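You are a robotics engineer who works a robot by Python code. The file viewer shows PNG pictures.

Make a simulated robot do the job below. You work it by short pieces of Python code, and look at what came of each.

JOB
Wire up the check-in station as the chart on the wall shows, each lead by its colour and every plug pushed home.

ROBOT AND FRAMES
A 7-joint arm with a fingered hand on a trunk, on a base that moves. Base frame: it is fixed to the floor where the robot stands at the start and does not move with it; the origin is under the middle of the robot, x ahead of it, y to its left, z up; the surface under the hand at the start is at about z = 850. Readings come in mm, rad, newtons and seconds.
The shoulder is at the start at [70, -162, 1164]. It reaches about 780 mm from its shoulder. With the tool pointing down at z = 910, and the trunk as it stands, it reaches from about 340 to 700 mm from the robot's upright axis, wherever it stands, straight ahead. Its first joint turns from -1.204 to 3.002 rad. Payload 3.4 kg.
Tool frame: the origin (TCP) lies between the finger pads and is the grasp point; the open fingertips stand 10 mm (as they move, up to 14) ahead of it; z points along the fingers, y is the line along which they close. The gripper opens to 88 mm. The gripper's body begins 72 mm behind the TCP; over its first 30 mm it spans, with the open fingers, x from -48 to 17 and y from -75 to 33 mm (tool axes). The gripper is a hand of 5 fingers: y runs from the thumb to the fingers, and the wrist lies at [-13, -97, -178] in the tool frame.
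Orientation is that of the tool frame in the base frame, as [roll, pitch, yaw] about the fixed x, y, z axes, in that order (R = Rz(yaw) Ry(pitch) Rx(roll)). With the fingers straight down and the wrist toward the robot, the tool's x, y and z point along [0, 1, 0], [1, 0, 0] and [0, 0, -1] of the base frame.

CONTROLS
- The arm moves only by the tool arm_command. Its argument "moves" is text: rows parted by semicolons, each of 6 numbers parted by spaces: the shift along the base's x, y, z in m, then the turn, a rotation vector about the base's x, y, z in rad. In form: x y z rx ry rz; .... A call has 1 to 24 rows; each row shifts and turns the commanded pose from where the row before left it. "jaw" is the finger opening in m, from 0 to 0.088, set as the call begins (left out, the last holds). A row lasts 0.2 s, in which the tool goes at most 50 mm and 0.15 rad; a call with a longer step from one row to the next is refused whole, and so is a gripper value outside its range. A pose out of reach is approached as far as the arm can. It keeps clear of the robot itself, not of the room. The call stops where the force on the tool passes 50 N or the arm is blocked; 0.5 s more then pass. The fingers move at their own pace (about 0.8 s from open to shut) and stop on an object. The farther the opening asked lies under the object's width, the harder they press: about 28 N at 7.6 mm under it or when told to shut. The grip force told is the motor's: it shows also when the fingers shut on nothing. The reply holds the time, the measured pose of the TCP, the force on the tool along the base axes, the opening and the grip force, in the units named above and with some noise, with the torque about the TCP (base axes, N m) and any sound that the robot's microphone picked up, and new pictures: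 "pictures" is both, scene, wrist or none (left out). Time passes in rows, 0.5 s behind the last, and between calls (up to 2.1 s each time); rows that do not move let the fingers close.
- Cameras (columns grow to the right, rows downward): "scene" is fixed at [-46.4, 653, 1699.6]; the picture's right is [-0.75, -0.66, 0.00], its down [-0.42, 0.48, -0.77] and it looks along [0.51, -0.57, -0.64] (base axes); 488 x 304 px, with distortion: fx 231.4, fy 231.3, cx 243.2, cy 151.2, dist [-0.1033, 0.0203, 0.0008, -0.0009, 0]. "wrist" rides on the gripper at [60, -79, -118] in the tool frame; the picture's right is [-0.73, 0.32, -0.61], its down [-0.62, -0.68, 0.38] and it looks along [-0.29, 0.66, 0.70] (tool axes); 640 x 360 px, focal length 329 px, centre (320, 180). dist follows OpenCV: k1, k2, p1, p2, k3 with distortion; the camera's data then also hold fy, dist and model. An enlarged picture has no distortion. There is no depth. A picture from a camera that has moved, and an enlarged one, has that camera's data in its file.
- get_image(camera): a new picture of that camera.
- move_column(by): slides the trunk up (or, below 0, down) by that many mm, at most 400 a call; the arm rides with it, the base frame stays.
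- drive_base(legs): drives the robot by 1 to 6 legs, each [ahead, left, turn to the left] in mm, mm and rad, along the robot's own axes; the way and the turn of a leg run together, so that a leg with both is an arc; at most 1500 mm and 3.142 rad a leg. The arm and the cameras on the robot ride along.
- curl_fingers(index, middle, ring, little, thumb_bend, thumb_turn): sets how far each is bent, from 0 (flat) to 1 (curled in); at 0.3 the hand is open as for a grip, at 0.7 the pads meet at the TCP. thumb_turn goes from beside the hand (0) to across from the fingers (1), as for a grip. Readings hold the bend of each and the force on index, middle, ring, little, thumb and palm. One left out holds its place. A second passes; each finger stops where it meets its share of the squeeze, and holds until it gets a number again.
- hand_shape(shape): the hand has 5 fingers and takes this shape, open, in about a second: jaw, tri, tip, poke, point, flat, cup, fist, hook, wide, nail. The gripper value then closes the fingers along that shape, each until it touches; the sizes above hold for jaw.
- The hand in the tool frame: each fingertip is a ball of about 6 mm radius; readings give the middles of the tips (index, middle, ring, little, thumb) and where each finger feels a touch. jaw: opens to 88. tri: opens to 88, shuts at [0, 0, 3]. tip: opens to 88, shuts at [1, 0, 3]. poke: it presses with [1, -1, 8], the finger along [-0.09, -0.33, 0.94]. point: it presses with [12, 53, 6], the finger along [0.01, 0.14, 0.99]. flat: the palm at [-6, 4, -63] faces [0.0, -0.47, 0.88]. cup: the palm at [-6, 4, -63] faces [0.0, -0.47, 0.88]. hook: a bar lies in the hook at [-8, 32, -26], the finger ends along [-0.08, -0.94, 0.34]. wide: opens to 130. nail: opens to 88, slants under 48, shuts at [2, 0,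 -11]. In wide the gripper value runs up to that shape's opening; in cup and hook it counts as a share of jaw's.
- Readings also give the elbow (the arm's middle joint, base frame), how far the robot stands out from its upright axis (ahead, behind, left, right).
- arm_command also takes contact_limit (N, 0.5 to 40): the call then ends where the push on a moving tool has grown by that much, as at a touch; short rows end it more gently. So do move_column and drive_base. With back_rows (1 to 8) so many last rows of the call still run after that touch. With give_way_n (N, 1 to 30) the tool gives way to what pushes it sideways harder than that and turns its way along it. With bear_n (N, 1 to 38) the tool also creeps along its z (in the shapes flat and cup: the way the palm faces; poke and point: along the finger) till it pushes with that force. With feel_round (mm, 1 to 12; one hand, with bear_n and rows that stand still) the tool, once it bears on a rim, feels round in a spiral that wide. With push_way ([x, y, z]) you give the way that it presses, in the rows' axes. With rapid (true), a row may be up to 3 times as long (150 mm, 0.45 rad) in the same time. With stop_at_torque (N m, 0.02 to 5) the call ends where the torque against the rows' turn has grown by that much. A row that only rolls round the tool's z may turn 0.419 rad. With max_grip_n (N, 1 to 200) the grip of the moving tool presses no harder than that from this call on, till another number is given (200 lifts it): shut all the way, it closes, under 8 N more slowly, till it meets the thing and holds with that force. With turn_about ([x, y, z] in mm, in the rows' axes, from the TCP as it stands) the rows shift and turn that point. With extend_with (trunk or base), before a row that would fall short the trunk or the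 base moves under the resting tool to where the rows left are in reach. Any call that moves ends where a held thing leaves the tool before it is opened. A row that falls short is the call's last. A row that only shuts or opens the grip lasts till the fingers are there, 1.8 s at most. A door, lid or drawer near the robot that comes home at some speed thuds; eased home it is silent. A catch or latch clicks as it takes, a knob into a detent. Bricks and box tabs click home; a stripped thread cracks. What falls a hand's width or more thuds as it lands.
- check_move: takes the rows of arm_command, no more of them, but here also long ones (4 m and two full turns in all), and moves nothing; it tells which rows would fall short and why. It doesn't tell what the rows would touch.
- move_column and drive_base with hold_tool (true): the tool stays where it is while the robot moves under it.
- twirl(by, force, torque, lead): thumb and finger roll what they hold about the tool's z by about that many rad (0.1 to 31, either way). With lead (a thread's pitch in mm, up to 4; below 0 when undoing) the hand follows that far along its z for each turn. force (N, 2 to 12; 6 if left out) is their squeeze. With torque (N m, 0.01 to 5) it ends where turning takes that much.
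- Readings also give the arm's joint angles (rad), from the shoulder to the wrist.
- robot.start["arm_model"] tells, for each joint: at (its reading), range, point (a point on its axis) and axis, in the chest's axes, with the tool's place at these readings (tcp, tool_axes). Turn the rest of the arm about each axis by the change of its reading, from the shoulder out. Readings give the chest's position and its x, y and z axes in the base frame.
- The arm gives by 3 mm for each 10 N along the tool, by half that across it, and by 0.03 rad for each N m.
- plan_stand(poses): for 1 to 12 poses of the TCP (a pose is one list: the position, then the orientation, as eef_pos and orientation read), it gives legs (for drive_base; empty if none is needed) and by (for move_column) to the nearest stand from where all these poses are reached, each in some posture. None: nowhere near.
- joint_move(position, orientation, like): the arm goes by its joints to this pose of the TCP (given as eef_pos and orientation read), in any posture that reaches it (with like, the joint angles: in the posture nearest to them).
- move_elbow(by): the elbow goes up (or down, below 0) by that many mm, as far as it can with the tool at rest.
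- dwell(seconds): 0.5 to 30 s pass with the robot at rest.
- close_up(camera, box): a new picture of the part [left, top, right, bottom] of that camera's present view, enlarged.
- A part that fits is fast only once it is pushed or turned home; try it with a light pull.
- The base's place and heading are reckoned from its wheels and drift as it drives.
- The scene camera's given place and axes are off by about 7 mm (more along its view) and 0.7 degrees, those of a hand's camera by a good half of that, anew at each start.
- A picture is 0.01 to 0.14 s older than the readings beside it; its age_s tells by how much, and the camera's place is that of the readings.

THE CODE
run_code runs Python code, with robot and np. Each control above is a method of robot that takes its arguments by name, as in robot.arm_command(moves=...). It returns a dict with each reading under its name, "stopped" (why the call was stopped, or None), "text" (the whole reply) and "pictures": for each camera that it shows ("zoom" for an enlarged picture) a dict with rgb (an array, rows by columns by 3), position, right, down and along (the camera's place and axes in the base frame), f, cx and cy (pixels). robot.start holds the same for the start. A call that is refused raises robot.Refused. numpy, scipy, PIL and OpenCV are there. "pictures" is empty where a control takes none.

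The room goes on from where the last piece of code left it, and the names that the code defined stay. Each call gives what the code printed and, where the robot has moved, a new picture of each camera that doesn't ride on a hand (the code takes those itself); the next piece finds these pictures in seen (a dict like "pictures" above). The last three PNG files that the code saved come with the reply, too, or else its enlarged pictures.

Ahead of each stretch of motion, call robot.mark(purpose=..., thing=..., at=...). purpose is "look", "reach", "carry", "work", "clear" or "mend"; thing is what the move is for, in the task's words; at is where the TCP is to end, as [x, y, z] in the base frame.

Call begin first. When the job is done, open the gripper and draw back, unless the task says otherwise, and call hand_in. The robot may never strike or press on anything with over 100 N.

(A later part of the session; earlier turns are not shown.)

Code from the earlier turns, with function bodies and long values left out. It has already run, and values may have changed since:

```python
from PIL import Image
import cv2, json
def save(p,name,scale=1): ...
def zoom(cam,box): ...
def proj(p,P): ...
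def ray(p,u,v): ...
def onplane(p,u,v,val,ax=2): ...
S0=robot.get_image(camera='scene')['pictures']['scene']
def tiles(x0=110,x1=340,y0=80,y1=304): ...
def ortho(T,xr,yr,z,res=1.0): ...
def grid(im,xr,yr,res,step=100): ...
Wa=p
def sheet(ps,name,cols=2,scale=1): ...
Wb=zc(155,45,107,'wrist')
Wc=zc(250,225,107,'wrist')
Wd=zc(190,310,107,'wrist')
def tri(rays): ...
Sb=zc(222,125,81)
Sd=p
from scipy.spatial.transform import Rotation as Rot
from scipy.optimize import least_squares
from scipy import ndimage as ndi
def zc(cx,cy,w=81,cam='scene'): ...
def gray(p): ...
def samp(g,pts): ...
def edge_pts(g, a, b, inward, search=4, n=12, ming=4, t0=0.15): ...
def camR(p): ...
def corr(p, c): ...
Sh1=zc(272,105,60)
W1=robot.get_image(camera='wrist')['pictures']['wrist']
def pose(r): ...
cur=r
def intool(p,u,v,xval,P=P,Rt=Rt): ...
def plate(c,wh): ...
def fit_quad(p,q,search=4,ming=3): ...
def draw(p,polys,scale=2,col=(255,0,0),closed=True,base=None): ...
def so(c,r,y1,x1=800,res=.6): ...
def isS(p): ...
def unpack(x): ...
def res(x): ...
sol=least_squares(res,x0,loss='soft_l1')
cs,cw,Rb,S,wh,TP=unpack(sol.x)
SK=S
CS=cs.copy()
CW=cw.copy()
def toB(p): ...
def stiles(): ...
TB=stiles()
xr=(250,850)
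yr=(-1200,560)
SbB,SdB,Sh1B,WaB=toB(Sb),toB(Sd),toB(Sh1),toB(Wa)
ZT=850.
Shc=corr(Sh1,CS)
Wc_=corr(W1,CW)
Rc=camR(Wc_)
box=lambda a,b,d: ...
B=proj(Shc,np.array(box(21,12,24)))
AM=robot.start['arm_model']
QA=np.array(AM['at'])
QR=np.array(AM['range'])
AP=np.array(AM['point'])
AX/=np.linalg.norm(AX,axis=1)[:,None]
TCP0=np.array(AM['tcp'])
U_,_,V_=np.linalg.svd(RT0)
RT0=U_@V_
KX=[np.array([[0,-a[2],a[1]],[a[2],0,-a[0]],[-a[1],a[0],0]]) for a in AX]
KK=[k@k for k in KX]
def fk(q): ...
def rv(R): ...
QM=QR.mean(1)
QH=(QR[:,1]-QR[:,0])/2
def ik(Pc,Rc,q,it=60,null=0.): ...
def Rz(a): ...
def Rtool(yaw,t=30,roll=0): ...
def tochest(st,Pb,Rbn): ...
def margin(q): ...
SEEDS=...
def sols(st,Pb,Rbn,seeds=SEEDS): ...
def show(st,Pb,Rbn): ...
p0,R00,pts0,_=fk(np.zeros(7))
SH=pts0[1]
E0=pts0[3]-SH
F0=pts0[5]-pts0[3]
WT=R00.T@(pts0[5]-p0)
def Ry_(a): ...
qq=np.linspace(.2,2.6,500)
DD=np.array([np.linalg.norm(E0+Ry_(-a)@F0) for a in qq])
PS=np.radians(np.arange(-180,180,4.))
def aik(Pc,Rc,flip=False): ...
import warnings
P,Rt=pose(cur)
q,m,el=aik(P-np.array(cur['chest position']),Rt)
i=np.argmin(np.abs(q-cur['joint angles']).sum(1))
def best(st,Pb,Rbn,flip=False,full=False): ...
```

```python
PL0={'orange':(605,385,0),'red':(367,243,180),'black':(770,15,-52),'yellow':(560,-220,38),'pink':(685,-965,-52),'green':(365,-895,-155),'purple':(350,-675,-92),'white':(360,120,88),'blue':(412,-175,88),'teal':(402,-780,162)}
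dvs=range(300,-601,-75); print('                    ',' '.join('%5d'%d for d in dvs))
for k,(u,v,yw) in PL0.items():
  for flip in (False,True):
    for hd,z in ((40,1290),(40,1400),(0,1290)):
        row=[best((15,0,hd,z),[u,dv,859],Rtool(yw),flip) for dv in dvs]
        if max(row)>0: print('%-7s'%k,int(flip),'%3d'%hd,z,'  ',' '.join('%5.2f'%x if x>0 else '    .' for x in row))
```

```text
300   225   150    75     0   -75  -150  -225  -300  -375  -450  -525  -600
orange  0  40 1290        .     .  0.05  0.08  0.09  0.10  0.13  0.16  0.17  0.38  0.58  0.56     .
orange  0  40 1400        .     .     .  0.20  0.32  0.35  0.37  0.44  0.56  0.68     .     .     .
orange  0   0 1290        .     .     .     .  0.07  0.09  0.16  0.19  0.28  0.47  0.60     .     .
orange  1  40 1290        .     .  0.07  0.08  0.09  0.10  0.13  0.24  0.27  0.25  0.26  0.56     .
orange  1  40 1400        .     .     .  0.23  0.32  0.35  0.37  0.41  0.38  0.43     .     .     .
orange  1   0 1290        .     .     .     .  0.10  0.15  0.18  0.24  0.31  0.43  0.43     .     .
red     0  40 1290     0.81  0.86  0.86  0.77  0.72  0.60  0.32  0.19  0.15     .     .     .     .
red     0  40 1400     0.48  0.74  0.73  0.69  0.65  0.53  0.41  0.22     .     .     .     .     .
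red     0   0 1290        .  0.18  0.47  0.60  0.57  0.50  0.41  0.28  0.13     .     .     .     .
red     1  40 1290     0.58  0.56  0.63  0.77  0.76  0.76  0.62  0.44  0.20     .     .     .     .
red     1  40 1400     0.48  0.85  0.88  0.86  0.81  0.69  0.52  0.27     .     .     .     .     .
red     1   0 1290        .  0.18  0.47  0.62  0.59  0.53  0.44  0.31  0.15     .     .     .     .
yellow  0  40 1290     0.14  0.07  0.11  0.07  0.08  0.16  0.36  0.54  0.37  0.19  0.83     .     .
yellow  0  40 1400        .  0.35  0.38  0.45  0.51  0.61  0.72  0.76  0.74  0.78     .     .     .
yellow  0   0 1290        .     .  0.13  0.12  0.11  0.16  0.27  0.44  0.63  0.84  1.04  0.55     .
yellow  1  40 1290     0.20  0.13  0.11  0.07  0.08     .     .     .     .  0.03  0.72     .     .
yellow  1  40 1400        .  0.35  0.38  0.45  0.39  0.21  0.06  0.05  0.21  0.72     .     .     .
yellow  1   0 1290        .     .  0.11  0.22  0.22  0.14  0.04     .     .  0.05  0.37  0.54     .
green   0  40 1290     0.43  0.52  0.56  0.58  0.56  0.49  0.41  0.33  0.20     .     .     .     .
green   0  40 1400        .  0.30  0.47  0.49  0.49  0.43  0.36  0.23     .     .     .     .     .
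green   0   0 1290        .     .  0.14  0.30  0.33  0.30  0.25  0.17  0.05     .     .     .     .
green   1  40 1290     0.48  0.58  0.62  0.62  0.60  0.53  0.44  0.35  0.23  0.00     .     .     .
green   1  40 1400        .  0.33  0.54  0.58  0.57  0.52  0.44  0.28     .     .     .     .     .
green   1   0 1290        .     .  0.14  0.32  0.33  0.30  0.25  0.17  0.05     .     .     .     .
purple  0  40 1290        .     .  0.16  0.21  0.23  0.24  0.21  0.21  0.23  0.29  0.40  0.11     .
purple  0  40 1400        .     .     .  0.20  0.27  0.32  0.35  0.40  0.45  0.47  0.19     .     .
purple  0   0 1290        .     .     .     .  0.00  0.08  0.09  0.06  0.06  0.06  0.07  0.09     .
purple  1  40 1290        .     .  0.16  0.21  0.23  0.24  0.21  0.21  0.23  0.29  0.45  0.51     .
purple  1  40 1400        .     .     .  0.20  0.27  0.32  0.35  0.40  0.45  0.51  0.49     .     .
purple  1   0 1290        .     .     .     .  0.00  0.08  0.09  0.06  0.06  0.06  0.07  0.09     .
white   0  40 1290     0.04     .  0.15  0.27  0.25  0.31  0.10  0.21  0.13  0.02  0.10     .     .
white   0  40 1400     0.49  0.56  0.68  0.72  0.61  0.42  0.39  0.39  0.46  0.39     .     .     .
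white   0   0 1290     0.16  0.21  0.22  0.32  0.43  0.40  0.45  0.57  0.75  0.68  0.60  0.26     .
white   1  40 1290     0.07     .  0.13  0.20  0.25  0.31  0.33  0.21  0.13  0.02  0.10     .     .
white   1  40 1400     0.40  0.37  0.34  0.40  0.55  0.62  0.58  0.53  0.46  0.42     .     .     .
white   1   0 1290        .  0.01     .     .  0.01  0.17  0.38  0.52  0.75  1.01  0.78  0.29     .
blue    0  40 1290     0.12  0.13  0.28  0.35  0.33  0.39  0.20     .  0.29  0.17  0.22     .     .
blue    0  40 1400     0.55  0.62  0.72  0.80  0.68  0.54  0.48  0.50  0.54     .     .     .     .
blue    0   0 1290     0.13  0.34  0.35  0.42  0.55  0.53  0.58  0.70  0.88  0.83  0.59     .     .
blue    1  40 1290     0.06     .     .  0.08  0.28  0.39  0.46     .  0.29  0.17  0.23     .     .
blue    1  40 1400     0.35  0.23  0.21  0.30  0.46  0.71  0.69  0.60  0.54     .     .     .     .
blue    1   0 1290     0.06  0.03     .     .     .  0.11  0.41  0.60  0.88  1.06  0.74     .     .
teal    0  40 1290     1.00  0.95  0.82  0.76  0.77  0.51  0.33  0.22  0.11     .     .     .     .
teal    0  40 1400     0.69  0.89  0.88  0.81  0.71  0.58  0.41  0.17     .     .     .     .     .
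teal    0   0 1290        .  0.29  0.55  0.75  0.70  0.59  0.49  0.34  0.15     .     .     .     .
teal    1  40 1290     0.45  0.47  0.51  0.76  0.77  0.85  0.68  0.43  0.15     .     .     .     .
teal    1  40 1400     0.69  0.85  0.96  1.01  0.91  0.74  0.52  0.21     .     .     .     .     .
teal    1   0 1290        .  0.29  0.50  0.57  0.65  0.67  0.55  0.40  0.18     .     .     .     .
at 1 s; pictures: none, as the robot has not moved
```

```python
def Rrev(yaw,t=35): return Rtool(yaw+180,-t)
print('rev dv ',list(range(150,-601,-75)))
for hd,z in ((20,1240),(40,1240),(40,1320),(55,1290)):
    for nm,Pb,yw in (('low',[725,0,876],0),('up',[742,0,974],0),('black',[755,0,859],-52),('pink',[685,0,859],-52),('purple',[350,0,859],-92)):
        print(hd,z,'%-6s'%nm,' '.join('%5.2f'%max(0,best((15,0,hd,z),[Pb[0],dv,Pb[2]],Rrev(yw))) for dv in range(150,-601,-75)))
def virt(p,target,up=(0,0,1),mmpx=.12,size=(520,400)):
    o=np.asarray(p['position'],float); a=np.asarray(target,float)-o; D=np.linalg.norm(a); a/=D
    rt=np.cross(a,up); rt/=np.linalg.norm(rt); dn=np.cross(a,rt); f=D/mmpx
    u,v=np.meshgrid(np.arange(size[0])+.5-size[0]/2,np.arange(size[1])+.5-size[1]/2)
    uv=proj(p,o+100*(a+u[...,None]/f*rt+v[...,None]/f*dn)).astype(np.float32)-.5
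    im=cv2.remap(np.asarray(p['rgb']).astype(np.uint8),uv[...,0],uv[...,1],cv2.INTER_CUBIC)
    h,w=p['rgb'].shape[:2]
    return dict(rgb=im,position=o,right=rt,down=dn,along=a,f=f,cx=size[0]/2,cy=size[1]/2,valid=(uv[...,0]>1)&(uv[...,1]>1)&(uv[...,0]<w-2)&(uv[...,1]<h-2))
SG=np.array([[i,j,k] for i in(-1,1) for j in(-1,1) for k in(-1,1)],float)
def hull(uv): return uv[cv2.convexHull(uv.astype(np.float32),returnPoints=False).ravel()]
def sdist(H,pts):
    A=H;B=np.roll(H,-1,0);d=B-A; w=pts[:,None]-A[None]; t=np.clip((w*d).sum(2)/((d*d).sum(1)+1e-12),0,1)
    dist=np.linalg.norm(w-t[...,None]*d,axis=2).min(1); cr=d[None,:,0]*w[...,1]-d[None,:,1]*w[...,0]
    return np.where((cr>0).all(1)|(cr<0).all(1),-dist,dist)
def parts(p,C,R,D):
    # D: L,W,H,r, tip l,w,h,r ; C = body centre ; R columns: ahead,left,up
    s=p['f']/((C-p['position'])@p['along'])
    b=hull(proj(p,C+(SG*(np.array(D[:3])/2-D[3]))@R.T))
    tp=SG*np.maximum(np.array([D[4]/2,D[5]/2,D[6]/2])-[D[7]/2,D[7],D[7]],.02)+[D[0]/2+D[4]/2-D[7]/2,0,0]
    t=hull(proj(p,C+tp@R.T)); an=np.arange(12)*np.pi/6
    rl=np.vstack([np.c_[np.full(12,x),r*np.cos(an),r*np.sin(an)] for x,r in((-D[0]/2,4.2),(-D[0]/2-11,2.8),(-D[0]/2-30,3))])
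    return (b,D[3]*s),(t,D[7]*s),(hull(proj(p,C+rl@R.T)),0.),s
def outline(H,r,step=4):
    c=H.mean(0);P_=[];N_=[]
    for a,b in zip(H,np.roll(H,-1,0)):
        L=np.linalg.norm(b-a)
        if L<1: continue
        n=np.array([(b-a)[1],-(b-a)[0]])/L; n*=np.sign(n@((a+b)/2-c))
        for t in np.linspace(0,1,max(2,int(L/step))): P_.append(a+(b-a)*t+n*r);N_.append(n)
    return np.array(P_),np.array(N_)
def feat(p,col):
    im=cv2.GaussianBlur(np.asarray(p['rgb']).astype(np.float32),(0,0),.8)
    if col=='black': return -im.mean(2)
    if col=='white': return im.mean(2)
    c=np.array(COL[col],float); c-=c.mean(); c/=np.linalg.norm(c)
    return im@c
COL=dict(orange=(220,120,50),red=(190,50,45),yellow=(210,170,40),pink=(220,100,170),green=(40,140,60),purple=(120,60,170),blue=(55,95,195),teal=(20,145,150))
def find_edges(p,F,P_,N_,rng_px,ming):
    ss=np.arange(-rng_px,rng_px+.01,.5); T_=np.c_[-N_[:,1],N_[:,0]]
    pr=np.mean([samp(F,P_[:,None]+k*T_[:,None]+ss[None,:,None]*N_[:,None]) for k in(-1.5,0,1.5)],0)
    g=-ndi.gaussian_filter1d(pr,2,axis=1,order=1,mode='nearest')*2; out=[]
    for k in range(len(P_)):
        gk=g[k]; pk=[i for i in range(1,len(ss)-1) if gk[i]>=gk[i-1] and gk[i]>gk[i+1] and gk[i]>max(ming,.45*gk.max())]
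        if not pk: continue
        i=pk[-1]; den=gk[i-1]-2*gk[i]+gk[i+1]; e=P_[k]+(ss[i]+.25*(gk[i-1]-gk[i+1])/den)*N_[k]
        x,y=int(e[0]),int(e[1])
        if 0<=y<F.shape[0] and 0<=x<F.shape[1] and p['valid'][y,x]: out.append(e)
    return np.array(out).reshape(-1,2)
def body_edges(p,col,C,R,D,rng_mm,occ=None,ming=1.2):
    b,t,rl,s=parts(p,C,R,D); P_,N_=outline(*b); front=(p['position']-C)@R[:,0]>D[0]/2
    k=sdist(rl[0],P_)>1.*s
    if front or col in('white',): k&=sdist(t[0],P_)>t[1]+.7*s
    if occ is not None: k&=~occ(p,P_)
    if 'F' not in p: p['F']=feat(p,col)
    return find_edges(p,p['F'],P_[k],N_[k],rng_mm*s,ming)
def ov(p,C,R,D,E=None,scale=1):
    b,t,rl,s=parts(p,C,R,D); im=draw(p,[outline(*b)[0],outline(*t)[0]],scale,(0,255,255))
    if E is not None:
        for e in E: cv2.circle(im,(int(e[0]*scale),int(e[1]*scale)),1,(255,0,0),-1)
    return im
def fit_table(ps,col,x,D,free=False,rngs=(3,2,1,.7),zt=None):
    zt=ZT if zt is None else zt
    x=np.r_[x,D[:3]] if free else np.array(x,float)
    def mk(x):
        d=np.array(D,float)
        if free: d[:3]=x[3:6]
        return np.array([x[0],x[1],zt+d[2]/2]),Rz(x[2]),d
    for rg in rngs:
        Es=[body_edges(p,col,*mk(x),rg) for p in ps]
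        def f(x):
            out=[]
            for p,E in zip(ps,Es):
                b,_,_,s=parts(p,*mk(x)); out.append((sdist(b[0],E)-b[1])/s)
            return np.concatenate(out)
        so_=least_squares(f,x,loss='cauchy',f_scale=max(.15,rg/4),diff_step=None); x=so_.x
    return x,[ov(p,*mk(x),E) for p,E in zip(ps,Es)],np.median(np.abs(so_.fun)),len(so_.fun)
DIM={'P':[28,13,13,1.5,9.5,5.5,5.5,2.7],'V':[30,21,11,1.5,10,14,4.5,1],'L':[26,16,14,1.5,14,11.7,8,1.5],'U':[30,16,9,1.5,12,12,4.5,1]}
ims=[]
for p,col,ty,cands in ((Wb,'black','V',[((315,108),(395,125)),((352,240),(430,253))]),(Wc,'yellow','P',[((265,170),(235,95)),((408,140),(383,68))]),(Wd,'blue','L',[((380,88),(280,55)),((245,285),(140,242))])):
    pb=toB(p)
    for a,b in cands:
        A=onplane(pb,*a,856);B=onplane(pb,*b,856); v=virt(pb,A,size=(520,400))
        x,im,e,n=fit_table([v],col,[A[0],A[1],np.degrees(np.arctan2(*(B-A)[1::-1]))],DIM[ty],True); print(col,x,e,n); ims+=im
sheet(ims,'a.png',3)
```

```text
rev dv  [150, 75, 0, -75, -150, -225, -300, -375, -450, -525, -600]
20 1240 low     0.40  0.73  0.84  0.81  0.66  0.00  0.00  0.00  0.00  0.00  0.00
20 1240 up      0.65  0.88  0.86  0.76  0.63  0.43  0.00  0.00  0.00  0.00  0.00
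20 1240 black   0.00  0.00  0.67  0.83  0.88  0.80  0.57  0.00  0.00  0.00  0.00
20 1240 pink    0.49  0.53  0.55  0.61  0.73  0.89  1.08  0.94  0.42  0.00  0.00
20 1240 purple  0.00  0.00  0.00  0.00  0.00  0.00  0.09  0.27  0.38  0.58  0.54
40 1240 low     1.00  1.11  0.99  0.84  0.66  0.43  0.00  0.00  0.00  0.00  0.00
40 1240 up      0.94  0.95  0.90  0.77  0.63  0.43  0.00  0.00  0.00  0.00  0.00
40 1240 black   0.61  0.67  0.71  0.81  0.96  1.01  0.76  0.00  0.00  0.00  0.00
40 1240 pink    0.43  0.44  0.49  0.60  0.76  0.97  1.01  0.72  0.25  0.00  0.00
40 1240 purple  0.00  0.00  0.00  0.00  0.00  0.06  0.06  0.07  0.20  0.10  0.07
40 1320 low     0.57  0.75  0.78  0.68  0.27  0.00  0.00  0.00  0.00  0.00  0.00
40 1320 up      0.92  1.04  0.92  0.80  0.63  0.28  0.00  0.00  0.00  0.00  0.00
40 1320 black   0.00  0.36  0.69  0.78  0.74  0.54  0.00  0.00  0.00  0.00  0.00
40 1320 pink    0.60  0.61  0.64  0.71  0.86  1.06  0.91  0.44  0.00  0.00  0.00
40 1320 purple  0.00  0.00  0.06  0.14  0.23  0.35  0.27  0.10  0.24  0.18  0.10
55 1290 low     0.99  1.05  0.91  0.74  0.54  0.00  0.00  0.00  0.00  0.00  0.00
55 1290 up      1.11  1.04  0.80  0.62  0.31  0.27  0.00  0.00  0.00  0.00  0.00
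55 1290 black   0.69  0.76  0.84  0.96  0.97  0.76  0.00  0.00  0.00  0.00  0.00
55 1290 pink    0.49  0.51  0.58  0.70  0.84  0.77  0.38  0.48  0.00  0.00  0.00
55 1290 purple  0.00  0.00  0.00  0.09  0.19  0.17  0.00  0.00  0.01  0.16  0.39
black [780.38  32.26 -53.53  29.46  20.34  13.5 ] 0.04338280201306264 168
black [746.69   7.18 -53.38  28.65  20.37  13.69] 0.03904308269651112 167
yellow [ 543.76 -202.47   42.82   29.65   11.62   11.57] 0.011974208090007162 137
yellow [ 568.48 -236.9    38.56   29.63   11.66   11.46] 0.012332642174345352 136
blue [ 431.42 -180.03   90.15   29.45   15.64   12.93] 0.00816828538677096 121
blue [ 389.69 -168.72   82.3    29.46   15.74   12.96] 0.00684310304922724 124
at 1 s; pictures: a.png
```

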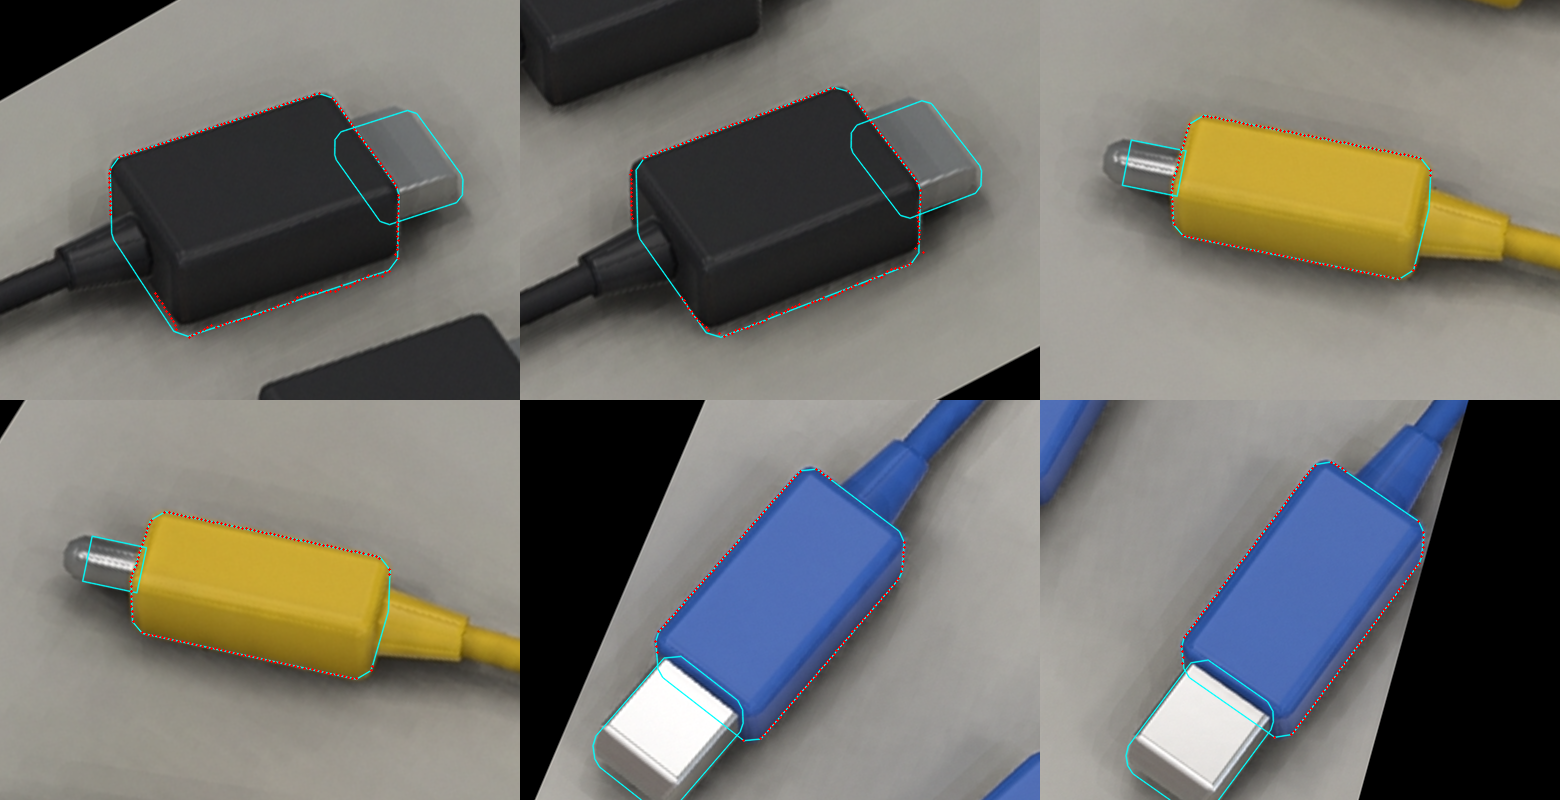

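```python
p=toB(zoom('scene',[230,110,440,304]))
an=np.linspace(0,2*np.pi,60)
pl=[proj(p,np.c_[261*np.cos(an),261*np.sin(an),np.full(60,z)]) for z in (0,250)]
pl+=[proj(p,np.array([[295,-1070,z],[295,200,z]])) for z in (0,250,850)]+[proj(p,np.array([[295,-1075,0],[-300,-1075,0]]))]
Image.fromarray(draw(p,pl,2.2,(255,255,0),False)).save('a.png')
def lookS(P,w=81,mmpx=.4,size=(520,400)):
    uv=proj(toB(S0),P); return virt(toB(zc(uv[0],uv[1],w)),P,mmpx=mmpx,size=size)
sheet([lookS([385,-400,853],50,.4),lookS([600,230,853],50,.25)],'b.png',2,1.3)
```

```text
at 1 s; pictures: a.png, b.png
```

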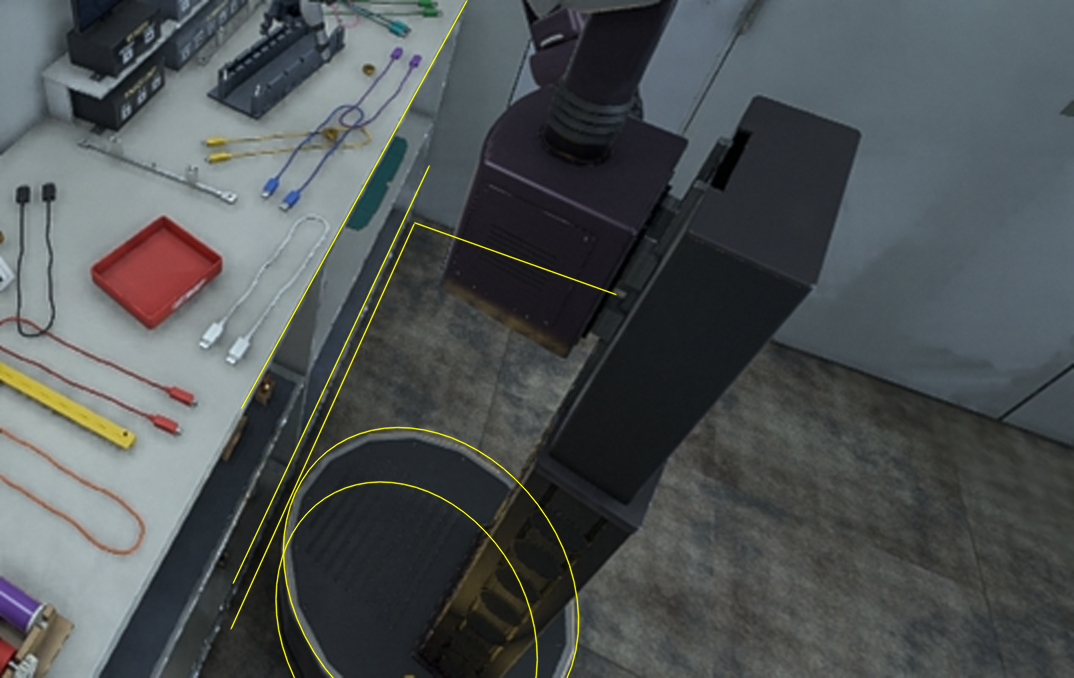

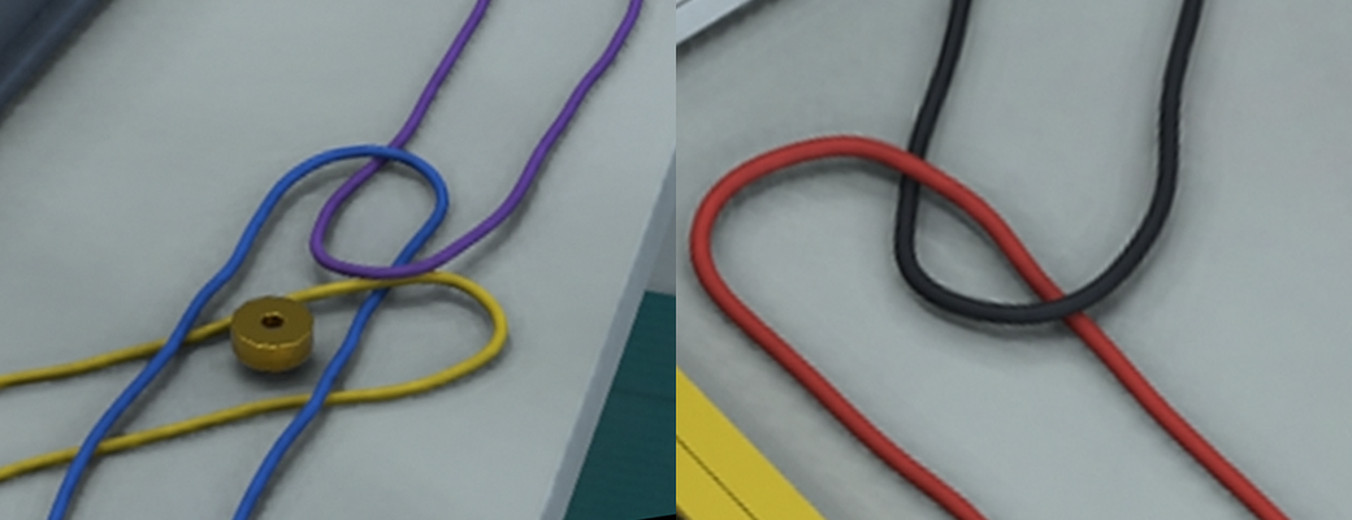

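```python
TB_=[Rb.T.copy(),np.zeros(3)]   # base frame -> bench axes, updated after drives
def b2B(P,R=None): return (TB_[0]@P+TB_[1]) if R is None else (TB_[0]@P+TB_[1],TB_[0]@R)
def B2b(P,R=None): return TB_[0].T@(np.asarray(P,float)-TB_[1]) if R is None else (TB_[0].T@(np.asarray(P,float)-TB_[1]),TB_[0].T@R)
def now(): return b2B(*pose(cur))
def ytr(R,near=None):
    l=-R[:,1]; yaw=np.degrees(np.arctan2(-l[0],l[1])); roll=np.degrees(np.arcsin(l[2]))
    M=Rot.from_euler('x',-roll,degrees=True).as_matrix()@Rz(-yaw)@R; t=np.degrees(np.arctan2(M[2,0],M[0,0]))
    near=YAW if near is None else near
    return (yaw-near+180)%360-180+near,t,roll
YAW=77.
def here():
    P,R=now(); return np.r_[P,ytr(R)]
def stand():
    x,y,h=cur['robot x, y, heading']; P=b2B(np.array([x,y,0.])); return (P[0],P[1],np.degrees(h+np.arctan2(TB_[0][1,0],TB_[0][0,0])),cur['chest position'][2])
def curve(W,blend=60,step=45,rstep=7.5,ease=True):
    W=[np.r_[w,np.zeros(6-len(w))].astype(float) for w in W]; pts=[W[0]]
    ln=lambda d:max(np.linalg.norm(d[:3]),np.linalg.norm(d[3:])*step/rstep,1e-9)
    for i in range(1,len(W)-1):
        a,b,c=W[i-1],W[i],W[i+1]; bl=blend[i-1] if np.ndim(blend) else blend
        p=b+(a-b)*min(.5,bl/ln(a-b)); q=b+(c-b)*min(.5,bl/ln(c-b))
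        pts+=[(1-t)**2*p+2*t*(1-t)*b+t*t*q for t in np.linspace(0,1,12)]
    pts.append(W[-1]); pts=np.array(pts); s=np.r_[0,np.cumsum([ln(d) for d in np.diff(pts,axis=0)])]
    n=int(np.ceil(s[-1]/step))
    if ease and n>=2:
        w=np.r_[.45,np.ones(n-1),.55,.22]
        if n<4: w=np.r_[.6,np.ones(n-1),.45]
    else: w=np.ones(max(n,1))
    ss=np.r_[0,np.cumsum(w)]/w.sum()*s[-1]
    return np.stack([np.interp(ss,s,pts[:,k]) for k in range(6)],1)
def rows_of(path):
    out=[]
    for a,b in zip(path[:-1],path[1:]):
        out.append(np.r_[TB_[0].T@(b[:3]-a[:3])/1000,TB_[0].T@rv(Rtool(*b[3:])@Rtool(*a[3:]).T)])
    return out
fmt=lambda rows:'; '.join(' '.join('%.6f'%x for x in r) for r in rows)
def brief(r,tag=''):
    h=here(); F=TB_[0]@np.array(r['ft_force'])
    extra=[l for l in r['text'].split('\n') if l.split(':')[0] not in BASEK]
    print(tag,'t=%.0f'%r['time_s'],h.round(1),'F',F.round(1),'w',r['grip_width'],'gf',r['gripper_force'],'q',np.round(r['joint angles'],2),r['stopped'] or '',' | '.join(extra))
BASEK=set(l.split(':')[0] for l in cur['text'].split('\n'))
def upd(r,tag='',quiet=False):
    global cur,YAW
    cur=r; YAW=here()[3]
    if not quiet: brief(r,tag)
    return r
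def go(W,blend=60,step=45,rstep=7.5,check=True,ease=True,tag='',**kw):
    path=curve([here()]+list(W),blend,step,rstep,ease); rows=rows_of(path)
    n=int(np.ceil(len(rows)/24)); k=int(np.ceil(len(rows)/n))
    for i in range(0,len(rows),k):
        if check:
            c=robot.check_move(moves=fmt(rows[i:i+k]))['text']
            if not okmove(c): print('NOT MOVED:',c); raise RuntimeError('check')
        r=upd(robot.arm_command(moves=fmt(rows[i:i+k]),**kw),tag,quiet=i+k<len(rows))
        if r['stopped']:
            if i+k<len(rows): brief(r,tag)
            return r
    return r
def feas(st,path,flip=False,q0=None,verbose=False):
    V=None;prev=None;tr=[]
    for k,w in enumerate(path):
        a=aik(*tochest(st,w[:3],Rtool(*w[3:])),flip)
        if a is None: return -1.,k
        q,m,el=a; m=np.where(el[:,2]+st[3]>1020,m,-1)
        if V is None: V=m if q0 is None else np.where(np.abs(q-q0).max(1)<.5,np.maximum(m,.3),-1)
        else:
            ok=np.abs(q[:,None]-prev[None]).max(2)<.55; V=np.minimum(m,np.where(ok,V[None],-1).max(1))
        prev=q; tr.append(V.max())
        if V.max()<-.5: return -1.,k
    return round(float(V.max()),2),q[np.argmax(V)].round(2)
print(here(),stand())
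print(robot.check_move(moves='0 0 0.02 0 0 0')['text']); print(robot.check_move(moves='0.3 0 0 0 0 0;0.3 0 0 0 0 0')['text'])
for hd in (25,35,45):
  for z in (1260,1300,1330):
    print(hd,z,[feas((12,vb,hd,z),curve([[690,-600,930,0,27],[724,-600,859,0,27],[680,-600,859,0,12]]))[0] for vb in (-350,-400,-450,-500,-560)])
```

```text
[ 396.89 -136.63 1172.5    77.28    0.23    0.03] (np.float64(0.039106773289630706), np.float64(-1.6487785358509714), np.float64(-12.734816425944043), 1164.1)
every row is in reach
fingertips at the last pose, as now bent (base frame): [[466.0, -44.0, 1192.0], [414.0, -52.0, 1228.0], [410.0, -65.0, 1235.0], [410.0, -75.0, 1240.0], [367.0, -44.0, 1192.0]]
would fall short: row 1, 2 (row 1: the arm is stretched; short by 22.0 mm and 0.0 rad; no clear posture reaches the last pose from here; it does with the base 450.0 mm ahead and 0.0 to the left; with extend_with the robot looks for a place from which the rows are in reach)
fingertips at the last pose, as now bent (base frame): [[1066.0, -44.0, 1172.0], [1014.0, -52.0, 1208.0], [1010.0, -65.0, 1215.0], [1010.0, -75.0, 1220.0], [967.0, -44.0, 1172.0]]
25 1260 [0.4, 0.31, 0.24, 0.19, 0.13]
25 1300 [0.42, 0.34, 0.28, 0.23, -1.0]
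25 1330 [-1.0, -1.0, -1.0, -1.0, -1.0]
35 1260 [0.54, 0.45, 0.36, 0.27, 0.2]
35 1300 [0.55, 0.47, 0.38, 0.29, 0.24]
35 1330 [0.48, 0.48, 0.41, 0.33, -1.0]
45 1260 [0.68, 0.59, 0.5, 0.44, 0.34]
45 1300 [0.68, 0.6, 0.51, 0.45, 0.36]
45 1330 [0.62, 0.6, 0.52, 0.46, 0.38]
at 1 s; pictures: scene
```

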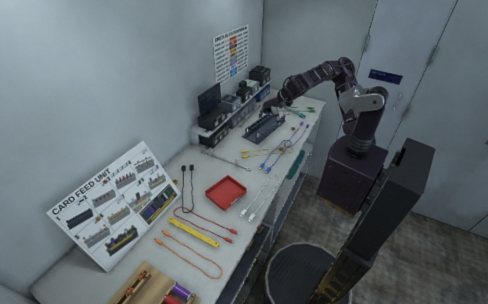

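```python
okmove=lambda c:c.startswith('every row is in reach')
def drive(u,v,hd=None,**kw):
    st=stand(); legs=[]; h=st[2]
    if hd is not None and abs(hd-h)>2: legs.append([0,0,float(np.radians(hd-h))]); h=hd
    d=Rz(h).T@np.array([u-st[0],v-st[1],0]); legs.append([float(d[0]),float(d[1]),0])
    r=upd(robot.drive_base(legs=legs,**kw),'drive'); print('stand',np.round(stand(),1)); return r
def column(z,**kw):
    r=upd(robot.move_column(by=float(z-cur['chest position'][2]),**kw),'column'); return r
def mark(purpose,thing,P): robot.mark(purpose=purpose,thing=thing,at=[float(round(x)) for x in B2b(np.array(P[:3],float))])
def wz(P,w=107):
    # enlarged wrist picture round bench point P
    p=wfull(); uv=proj(toB(p),P); q=zc(uv[0],uv[1],w,'wrist'); q['T']=(TB_[0].copy(),TB_[1].copy()); return q
_wf={}
def wfull():
    key=cur['time_s']
    if key not in _wf:
        _wf.clear(); p=robot.get_image(camera='wrist')['pictures']['wrist']; p['T']=(TB_[0].copy(),TB_[1].copy()); _wf[key]=p
    return _wf[key]
mark('reach','rail in front of the computer sockets',[724,-600,859])
drive(10,-560,45); column(1280)
print(cur['text'])
save(wfull(),'a.png',2)
TB=stiles()
xr=(280,800);yr=(-1100,-300)
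Image.fromarray(grid(ortho(TB,xr,yr,853,.6),xr,yr,.6)).save('b.png')
```

```text
drive t=7 [ 367.  -285.6 1173.6  137.5    0.2   -0. ] F [-0.3 -0.1 -0.3] w 88.0 gf 0.1 q [ 2.38  0.6  -1.77  2.12  1.63 -1.41  1.51]  
stand [  53.8 -563.3   47.5 1163.6]
column t=9 [ 368.7 -284.2 1290.1  137.5    0.2   -0. ] F [-0.3  0.5  0.2] w 88.0 gf 0.1 q [ 2.38  0.6  -1.77  2.13  1.63 -1.41  1.52]  
time_s: 9.2
eef_pos: [422.1, -196.4, 1290.1]
orientation: [3.141, -0.004, 2.621]
ft_force: [-0.4, 0.4, 0.2]
moment: [0.0, 0.01, 0.02]
grip_width: 88.0
gripper_force: 0.1
shape: tip
bend: [0.31, 0.93, 0.95, 0.96, 0.3, 0.97]
finger forces: [0.1, 0.1, 0.1, 0.0, 0.0, 0.0]
fingertips: [[0.2, 49.1, 2.3], [-8.2, -3.1, -38.8], [-21.6, -6.9, -47.0], [-30.6, -5.3, -51.8], [-0.4, -50.0, 1.6]]
joint angles: [2.379, 0.597, -1.772, 2.128, 1.63, -1.408, 1.515]
elbow: [575.5, -463.2, 1474.3]
trunk travel left (down, up): [-766.0, 174.0]
robot x, y, heading: [176.1, -537.8, 1.051]
stands out: [475.0, 261.0, 261.0, 378.0]
chest position: [177.1, -537.1, 1280.8]
chest axes: [[0.4962, 0.8682, -0.0006], [-0.8682, 0.4962, 0.0014], [0.0016, -0.0001, 1.0]]
at 9 s; pictures: scene, a.png, b.png
```

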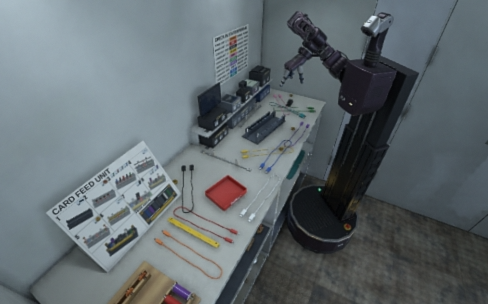

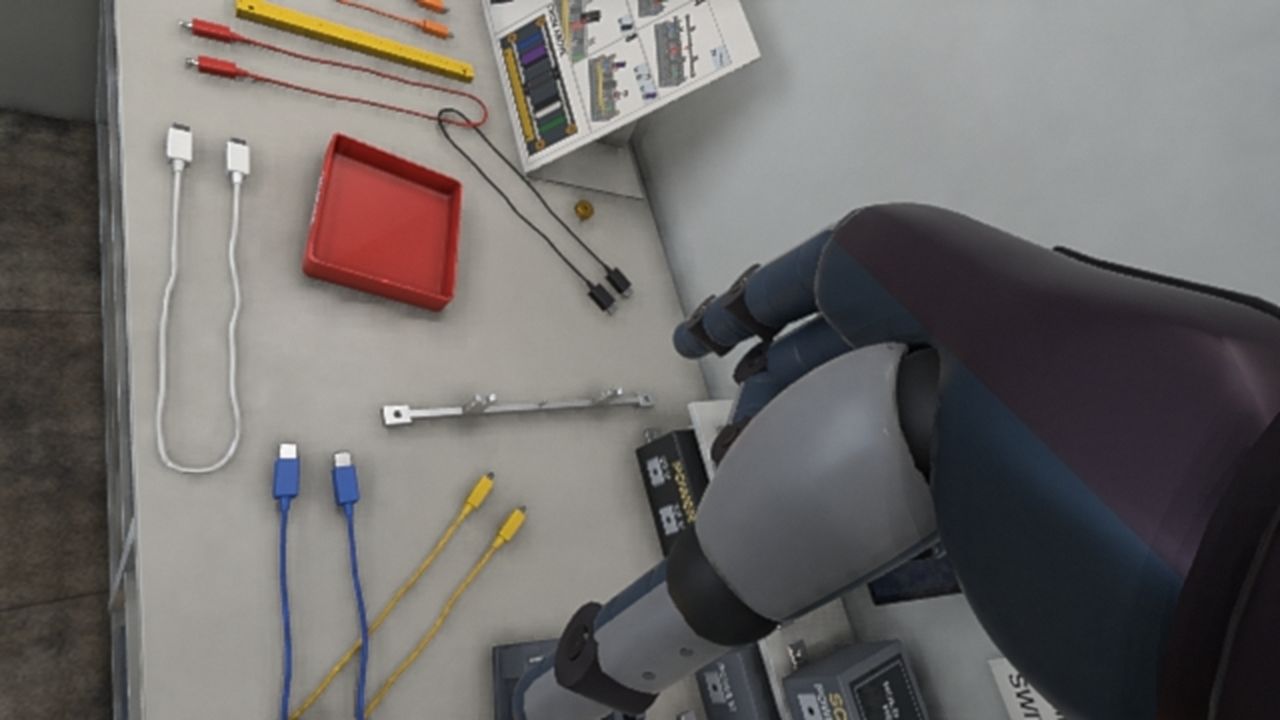

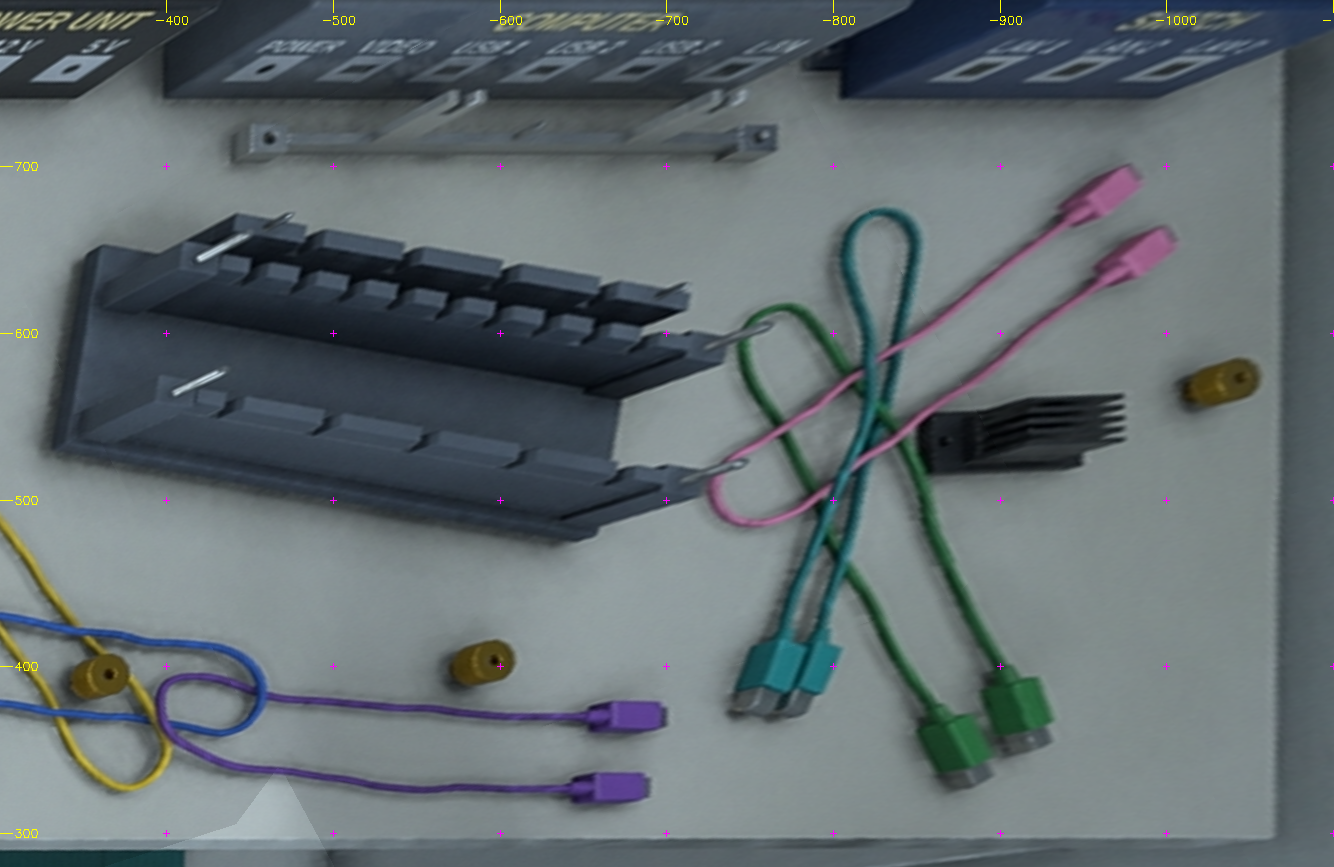

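```python
DIM['P']=[29.65,11.65,11.55,1.5,9.5,5.5,5.5,2.7]; DIM['L']=[29.5,15.7,12.95,1.5,13,11.7,8,1.5]; DIM['V']=[29.5,20.6,11,1.5,10,14,4.5,1]
def blob(v,col,seed=None):
    # centre and axis of the thickest patch of this colour near the middle
    F=feat(v,col); F=np.where(v['valid'],F,np.median(F[v['valid']])); bg=np.median(F); hi=np.percentile(F,99.3)
    m=(F>bg+.45*(hi-bg)).astype(np.uint8); s=v['f']/np.linalg.norm(v['tgt']-v['position'])
    k=cv2.getStructuringElement(cv2.MORPH_ELLIPSE,(int(9*s)|1,)*2); m=cv2.morphologyEx(m,cv2.MORPH_OPEN,k)
    n,lab,stt,cen=cv2.connectedComponentsWithStats(m)
    if n<2: return None
    i=1+np.argmin(np.linalg.norm(cen[1:]-[v['cx'],v['cy']],axis=1)); return cen[i]
def see_plug(pb,col,ty,g,mmpx=.15,size=(480,400),free=False,rngs=(3,2,1,.7)):
    D=DIM[ty]; C=np.array([g[0],g[1],ZT+D[2]/2]); v=virt(pb,C,mmpx=mmpx,size=size); v['tgt']=C
    c=blob(v,col); C=onplane(v,*c,C[2]); v=virt(pb,C,mmpx=mmpx,size=size)
    return fit_table([v],col,[C[0],C[1],g[2]],D,free,rngs)
ims=[]
for col,ty,g in (('blue','L',(431.4,-180.0,90.15)),('blue','L',(389.7,-168.7,82.3)),('yellow','P',(543.8,-202.5,42.8)),('yellow','P',(568.5,-236.9,38.6))):
    x,im,e,n=see_plug(toB(wz([g[0],g[1],856])),col,ty,g,size=(560,560)); print(col,g,x,e); ims+=im
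print(proj(toB(wfull()),np.array([[431.4,-180,856],[389.7,-168.7,856],[543.8,-202.5,856],[780,32,856],SK['19V']]))*2)
sheet(ims,'a.png',4,.6)
sheet([lookS([560,-810,853],40,.45,(600,460)),lookS([420,-800,853],40,.3,(600,460))],'b.png',2,1.2)
```

```text
blue (431.4, -180.0, 90.15) [ 435.96 -183.29   90.47] 0.08737226232836427
blue (389.7, -168.7, 82.3) [ 394.24 -172.3    82.67] 0.0420561923466552
yellow (543.8, -202.5, 42.8) [ 548.19 -204.8    43.03] 0.023454107192193478
yellow (568.5, -236.9, 38.6) [ 572.97 -238.95   38.78] 0.022983293614066654
[[338.71 482.39]
 [279.03 474.76]
 [473.72 491.15]
 [614.69 279.99]
 [652.96 472.74]]
at 9 s; pictures: a.png, b.png
```

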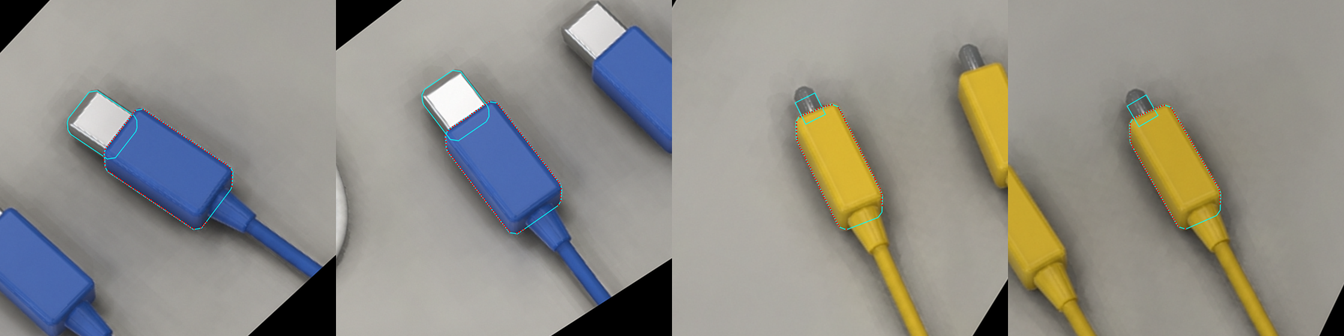

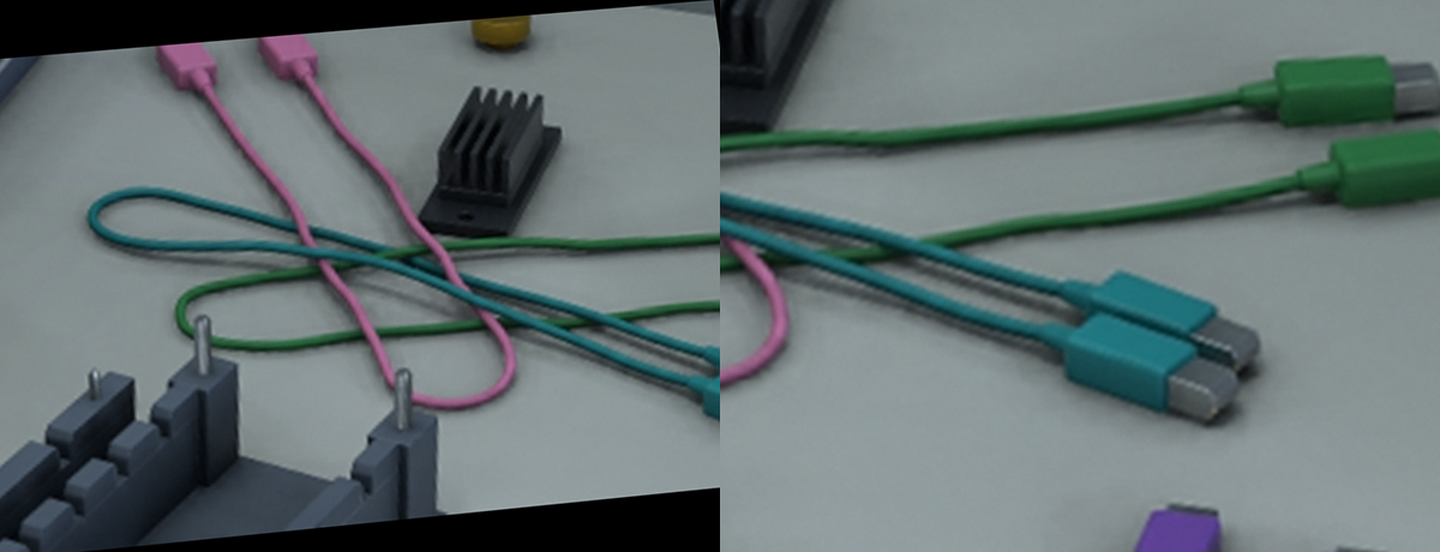

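```python
TB_[1]=np.array([-4.5,2.7,0]); _wf.clear()
st=stand(); q0=np.array(cur['joint angles'])
Wp=[[560,-600,1080,25,20],[700,-600,935,0,27]]
path=curve([here()]+Wp,150); print(len(path),feas(st,path,False,q0))
print(feas(st,curve([here()]+Wp+[[724,-600,859,0,27],[680,-600,859,0,12]],[150,10,1]),False,q0))
rows=rows_of(path); print(robot.check_move(moves=fmt(rows[:24]))['text'])
def postures(st,w):
    for fl in (False,True):
        a=aik(*tochest(st,w[:3],Rtool(*w[3:])),fl)
        if a is None: print('out of reach'); return
        q,m,el=a; el=el@Rz(st[2]).T+[st[0],st[1],st[3]]
        for i in range(0,len(m),3):
            if m[i]>-.02: print(int(fl),q[i],'%.2f'%m[i],el[i].round())
postures(st,[724,-600,859,0,27])
p=toB(zoom('scene',[270,150,370,260])); 
pl=[proj(p,np.c_[st[0]+261*np.cos(an),st[1]+261*np.sin(an),np.full(60,z)]) for z in (0,250)]
pl+=[proj(p,np.array([[u,-1070,z],[u,200,z]])) for u,z in ((330,0),(330,250))]
Image.fromarray(draw(p,pl,2,(255,255,0),False)).save('a.png')
```

```text
23 (-1.0, 11)
(-1.0, 11)
would fall short: row 8, 9, 10, 11, 12, 13, 14, 15, 16, 17, 18, 19, 20, 21, 22 (row 8: joint 4, 6 at its end (1 is at the shoulder); short by 26.0 mm and 0.122 rad; another posture of the arm reaches the last pose; with extend_with the robot looks for a place from which the rows are in reach)
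fingertips at the last pose, as now bent (base frame): [[829.0, -482.0, 933.0], [793.0, -437.0, 966.0], [777.0, -437.0, 967.0], [767.0, -438.0, 967.0], [807.0, -385.0, 934.0]]
0 [ 0.42  0.25  0.51  1.15 -0.75 -1.43  2.02] -0.01 [ 378. -573. 1022.]
0 [ 0.48  0.17  0.68  1.15 -0.91 -1.34  1.94] 0.08 [ 373. -547. 1024.]
0 [ 0.55  0.09  0.85  1.15 -1.05 -1.23  1.87] 0.18 [ 370. -520. 1031.]
0 [ 0.64  0.03  1.03  1.15 -1.2  -1.12  1.81] 0.29 [ 371. -496. 1043.]
0 [ 0.73 -0.02  1.21  1.15 -1.35 -1.01  1.77] 0.39 [ 375. -474. 1058.]
0 [ 0.84 -0.04  1.39  1.15 -1.51 -0.88  1.75] 0.36 [ 382. -455. 1077.]
0 [ 0.94 -0.05  1.58  1.15 -1.68 -0.76  1.75] 0.35 [ 392. -441. 1098.]
0 [ 1.04 -0.04  1.77  1.15 -1.88 -0.64  1.79] 0.36 [ 404. -432. 1121.]
0 [ 1.15 -0.01  1.95  1.15 -2.13 -0.53  1.89] 0.39 [ 418. -428. 1144.]
0 [ 1.24  0.03  2.13  1.15 -2.46 -0.44  2.06] 0.41 [ 433. -430. 1166.]
0 [ 1.32  0.1   2.31  1.15 -2.88 -0.38  2.34] -0.02 [ 449. -437. 1188.]
1 [ 1.4   0.86 -2.48  1.15 -1.93  1.11  0.09] 0.08 [ 519. -615. 1222.]
1 [ 1.28  0.93 -2.21  1.15 -2.07  1.22  0.04] 0.19 [ 515. -637. 1206.]
1 [ 1.12  0.98 -1.89  1.15 -2.22  1.33 -0.03] 0.09 [ 508. -655. 1188.]
1 [ 0.93  1.   -1.55  1.15 -2.38  1.42 -0.12] -0.00 [ 498. -669. 1166.]
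1 [ 0.42  0.25  0.51  1.15  2.39  1.43 -1.12] -0.01 [ 378. -573. 1022.]
1 [ 0.48  0.17  0.68  1.15  2.24  1.34 -1.2 ] 0.08 [ 373. -547. 1024.]
1 [ 0.55  0.09  0.85  1.15  2.09  1.23 -1.27] 0.18 [ 370. -520. 1031.]
1 [ 0.64  0.03  1.03  1.15  1.94  1.12 -1.33] 0.29 [ 371. -496. 1043.]
1 [ 0.73 -0.02  1.21  1.15  1.79  1.01 -1.37] 0.39 [ 375. -474. 1058.]
1 [ 0.84 -0.04  1.39  1.15  1.63  0.88 -1.39] 0.36 [ 382. -455. 1077.]
1 [ 0.94 -0.05  1.58  1.15  1.46  0.76 -1.39] 0.35 [ 392. -441. 1098.]
1 [ 1.04 -0.04  1.77  1.15  1.26  0.64 -1.35] 0.36 [ 404. -432. 1121.]
1 [ 1.15 -0.01  1.95  1.15  1.01  0.53 -1.25] 0.39 [ 418. -428. 1144.]
1 [ 1.24  0.03  2.13  1.15  0.69  0.44 -1.08] 0.44 [ 433. -430. 1166.]
1 [ 1.32  0.1   2.31  1.15  0.26  0.38 -0.8 ] 0.26 [ 449. -437. 1188.]
1 [ 1.4   0.18  2.48  1.15 -0.22  0.38 -0.47] 0.09 [ 464. -450. 1206.]
at 9 s; pictures: scene, a.png
```

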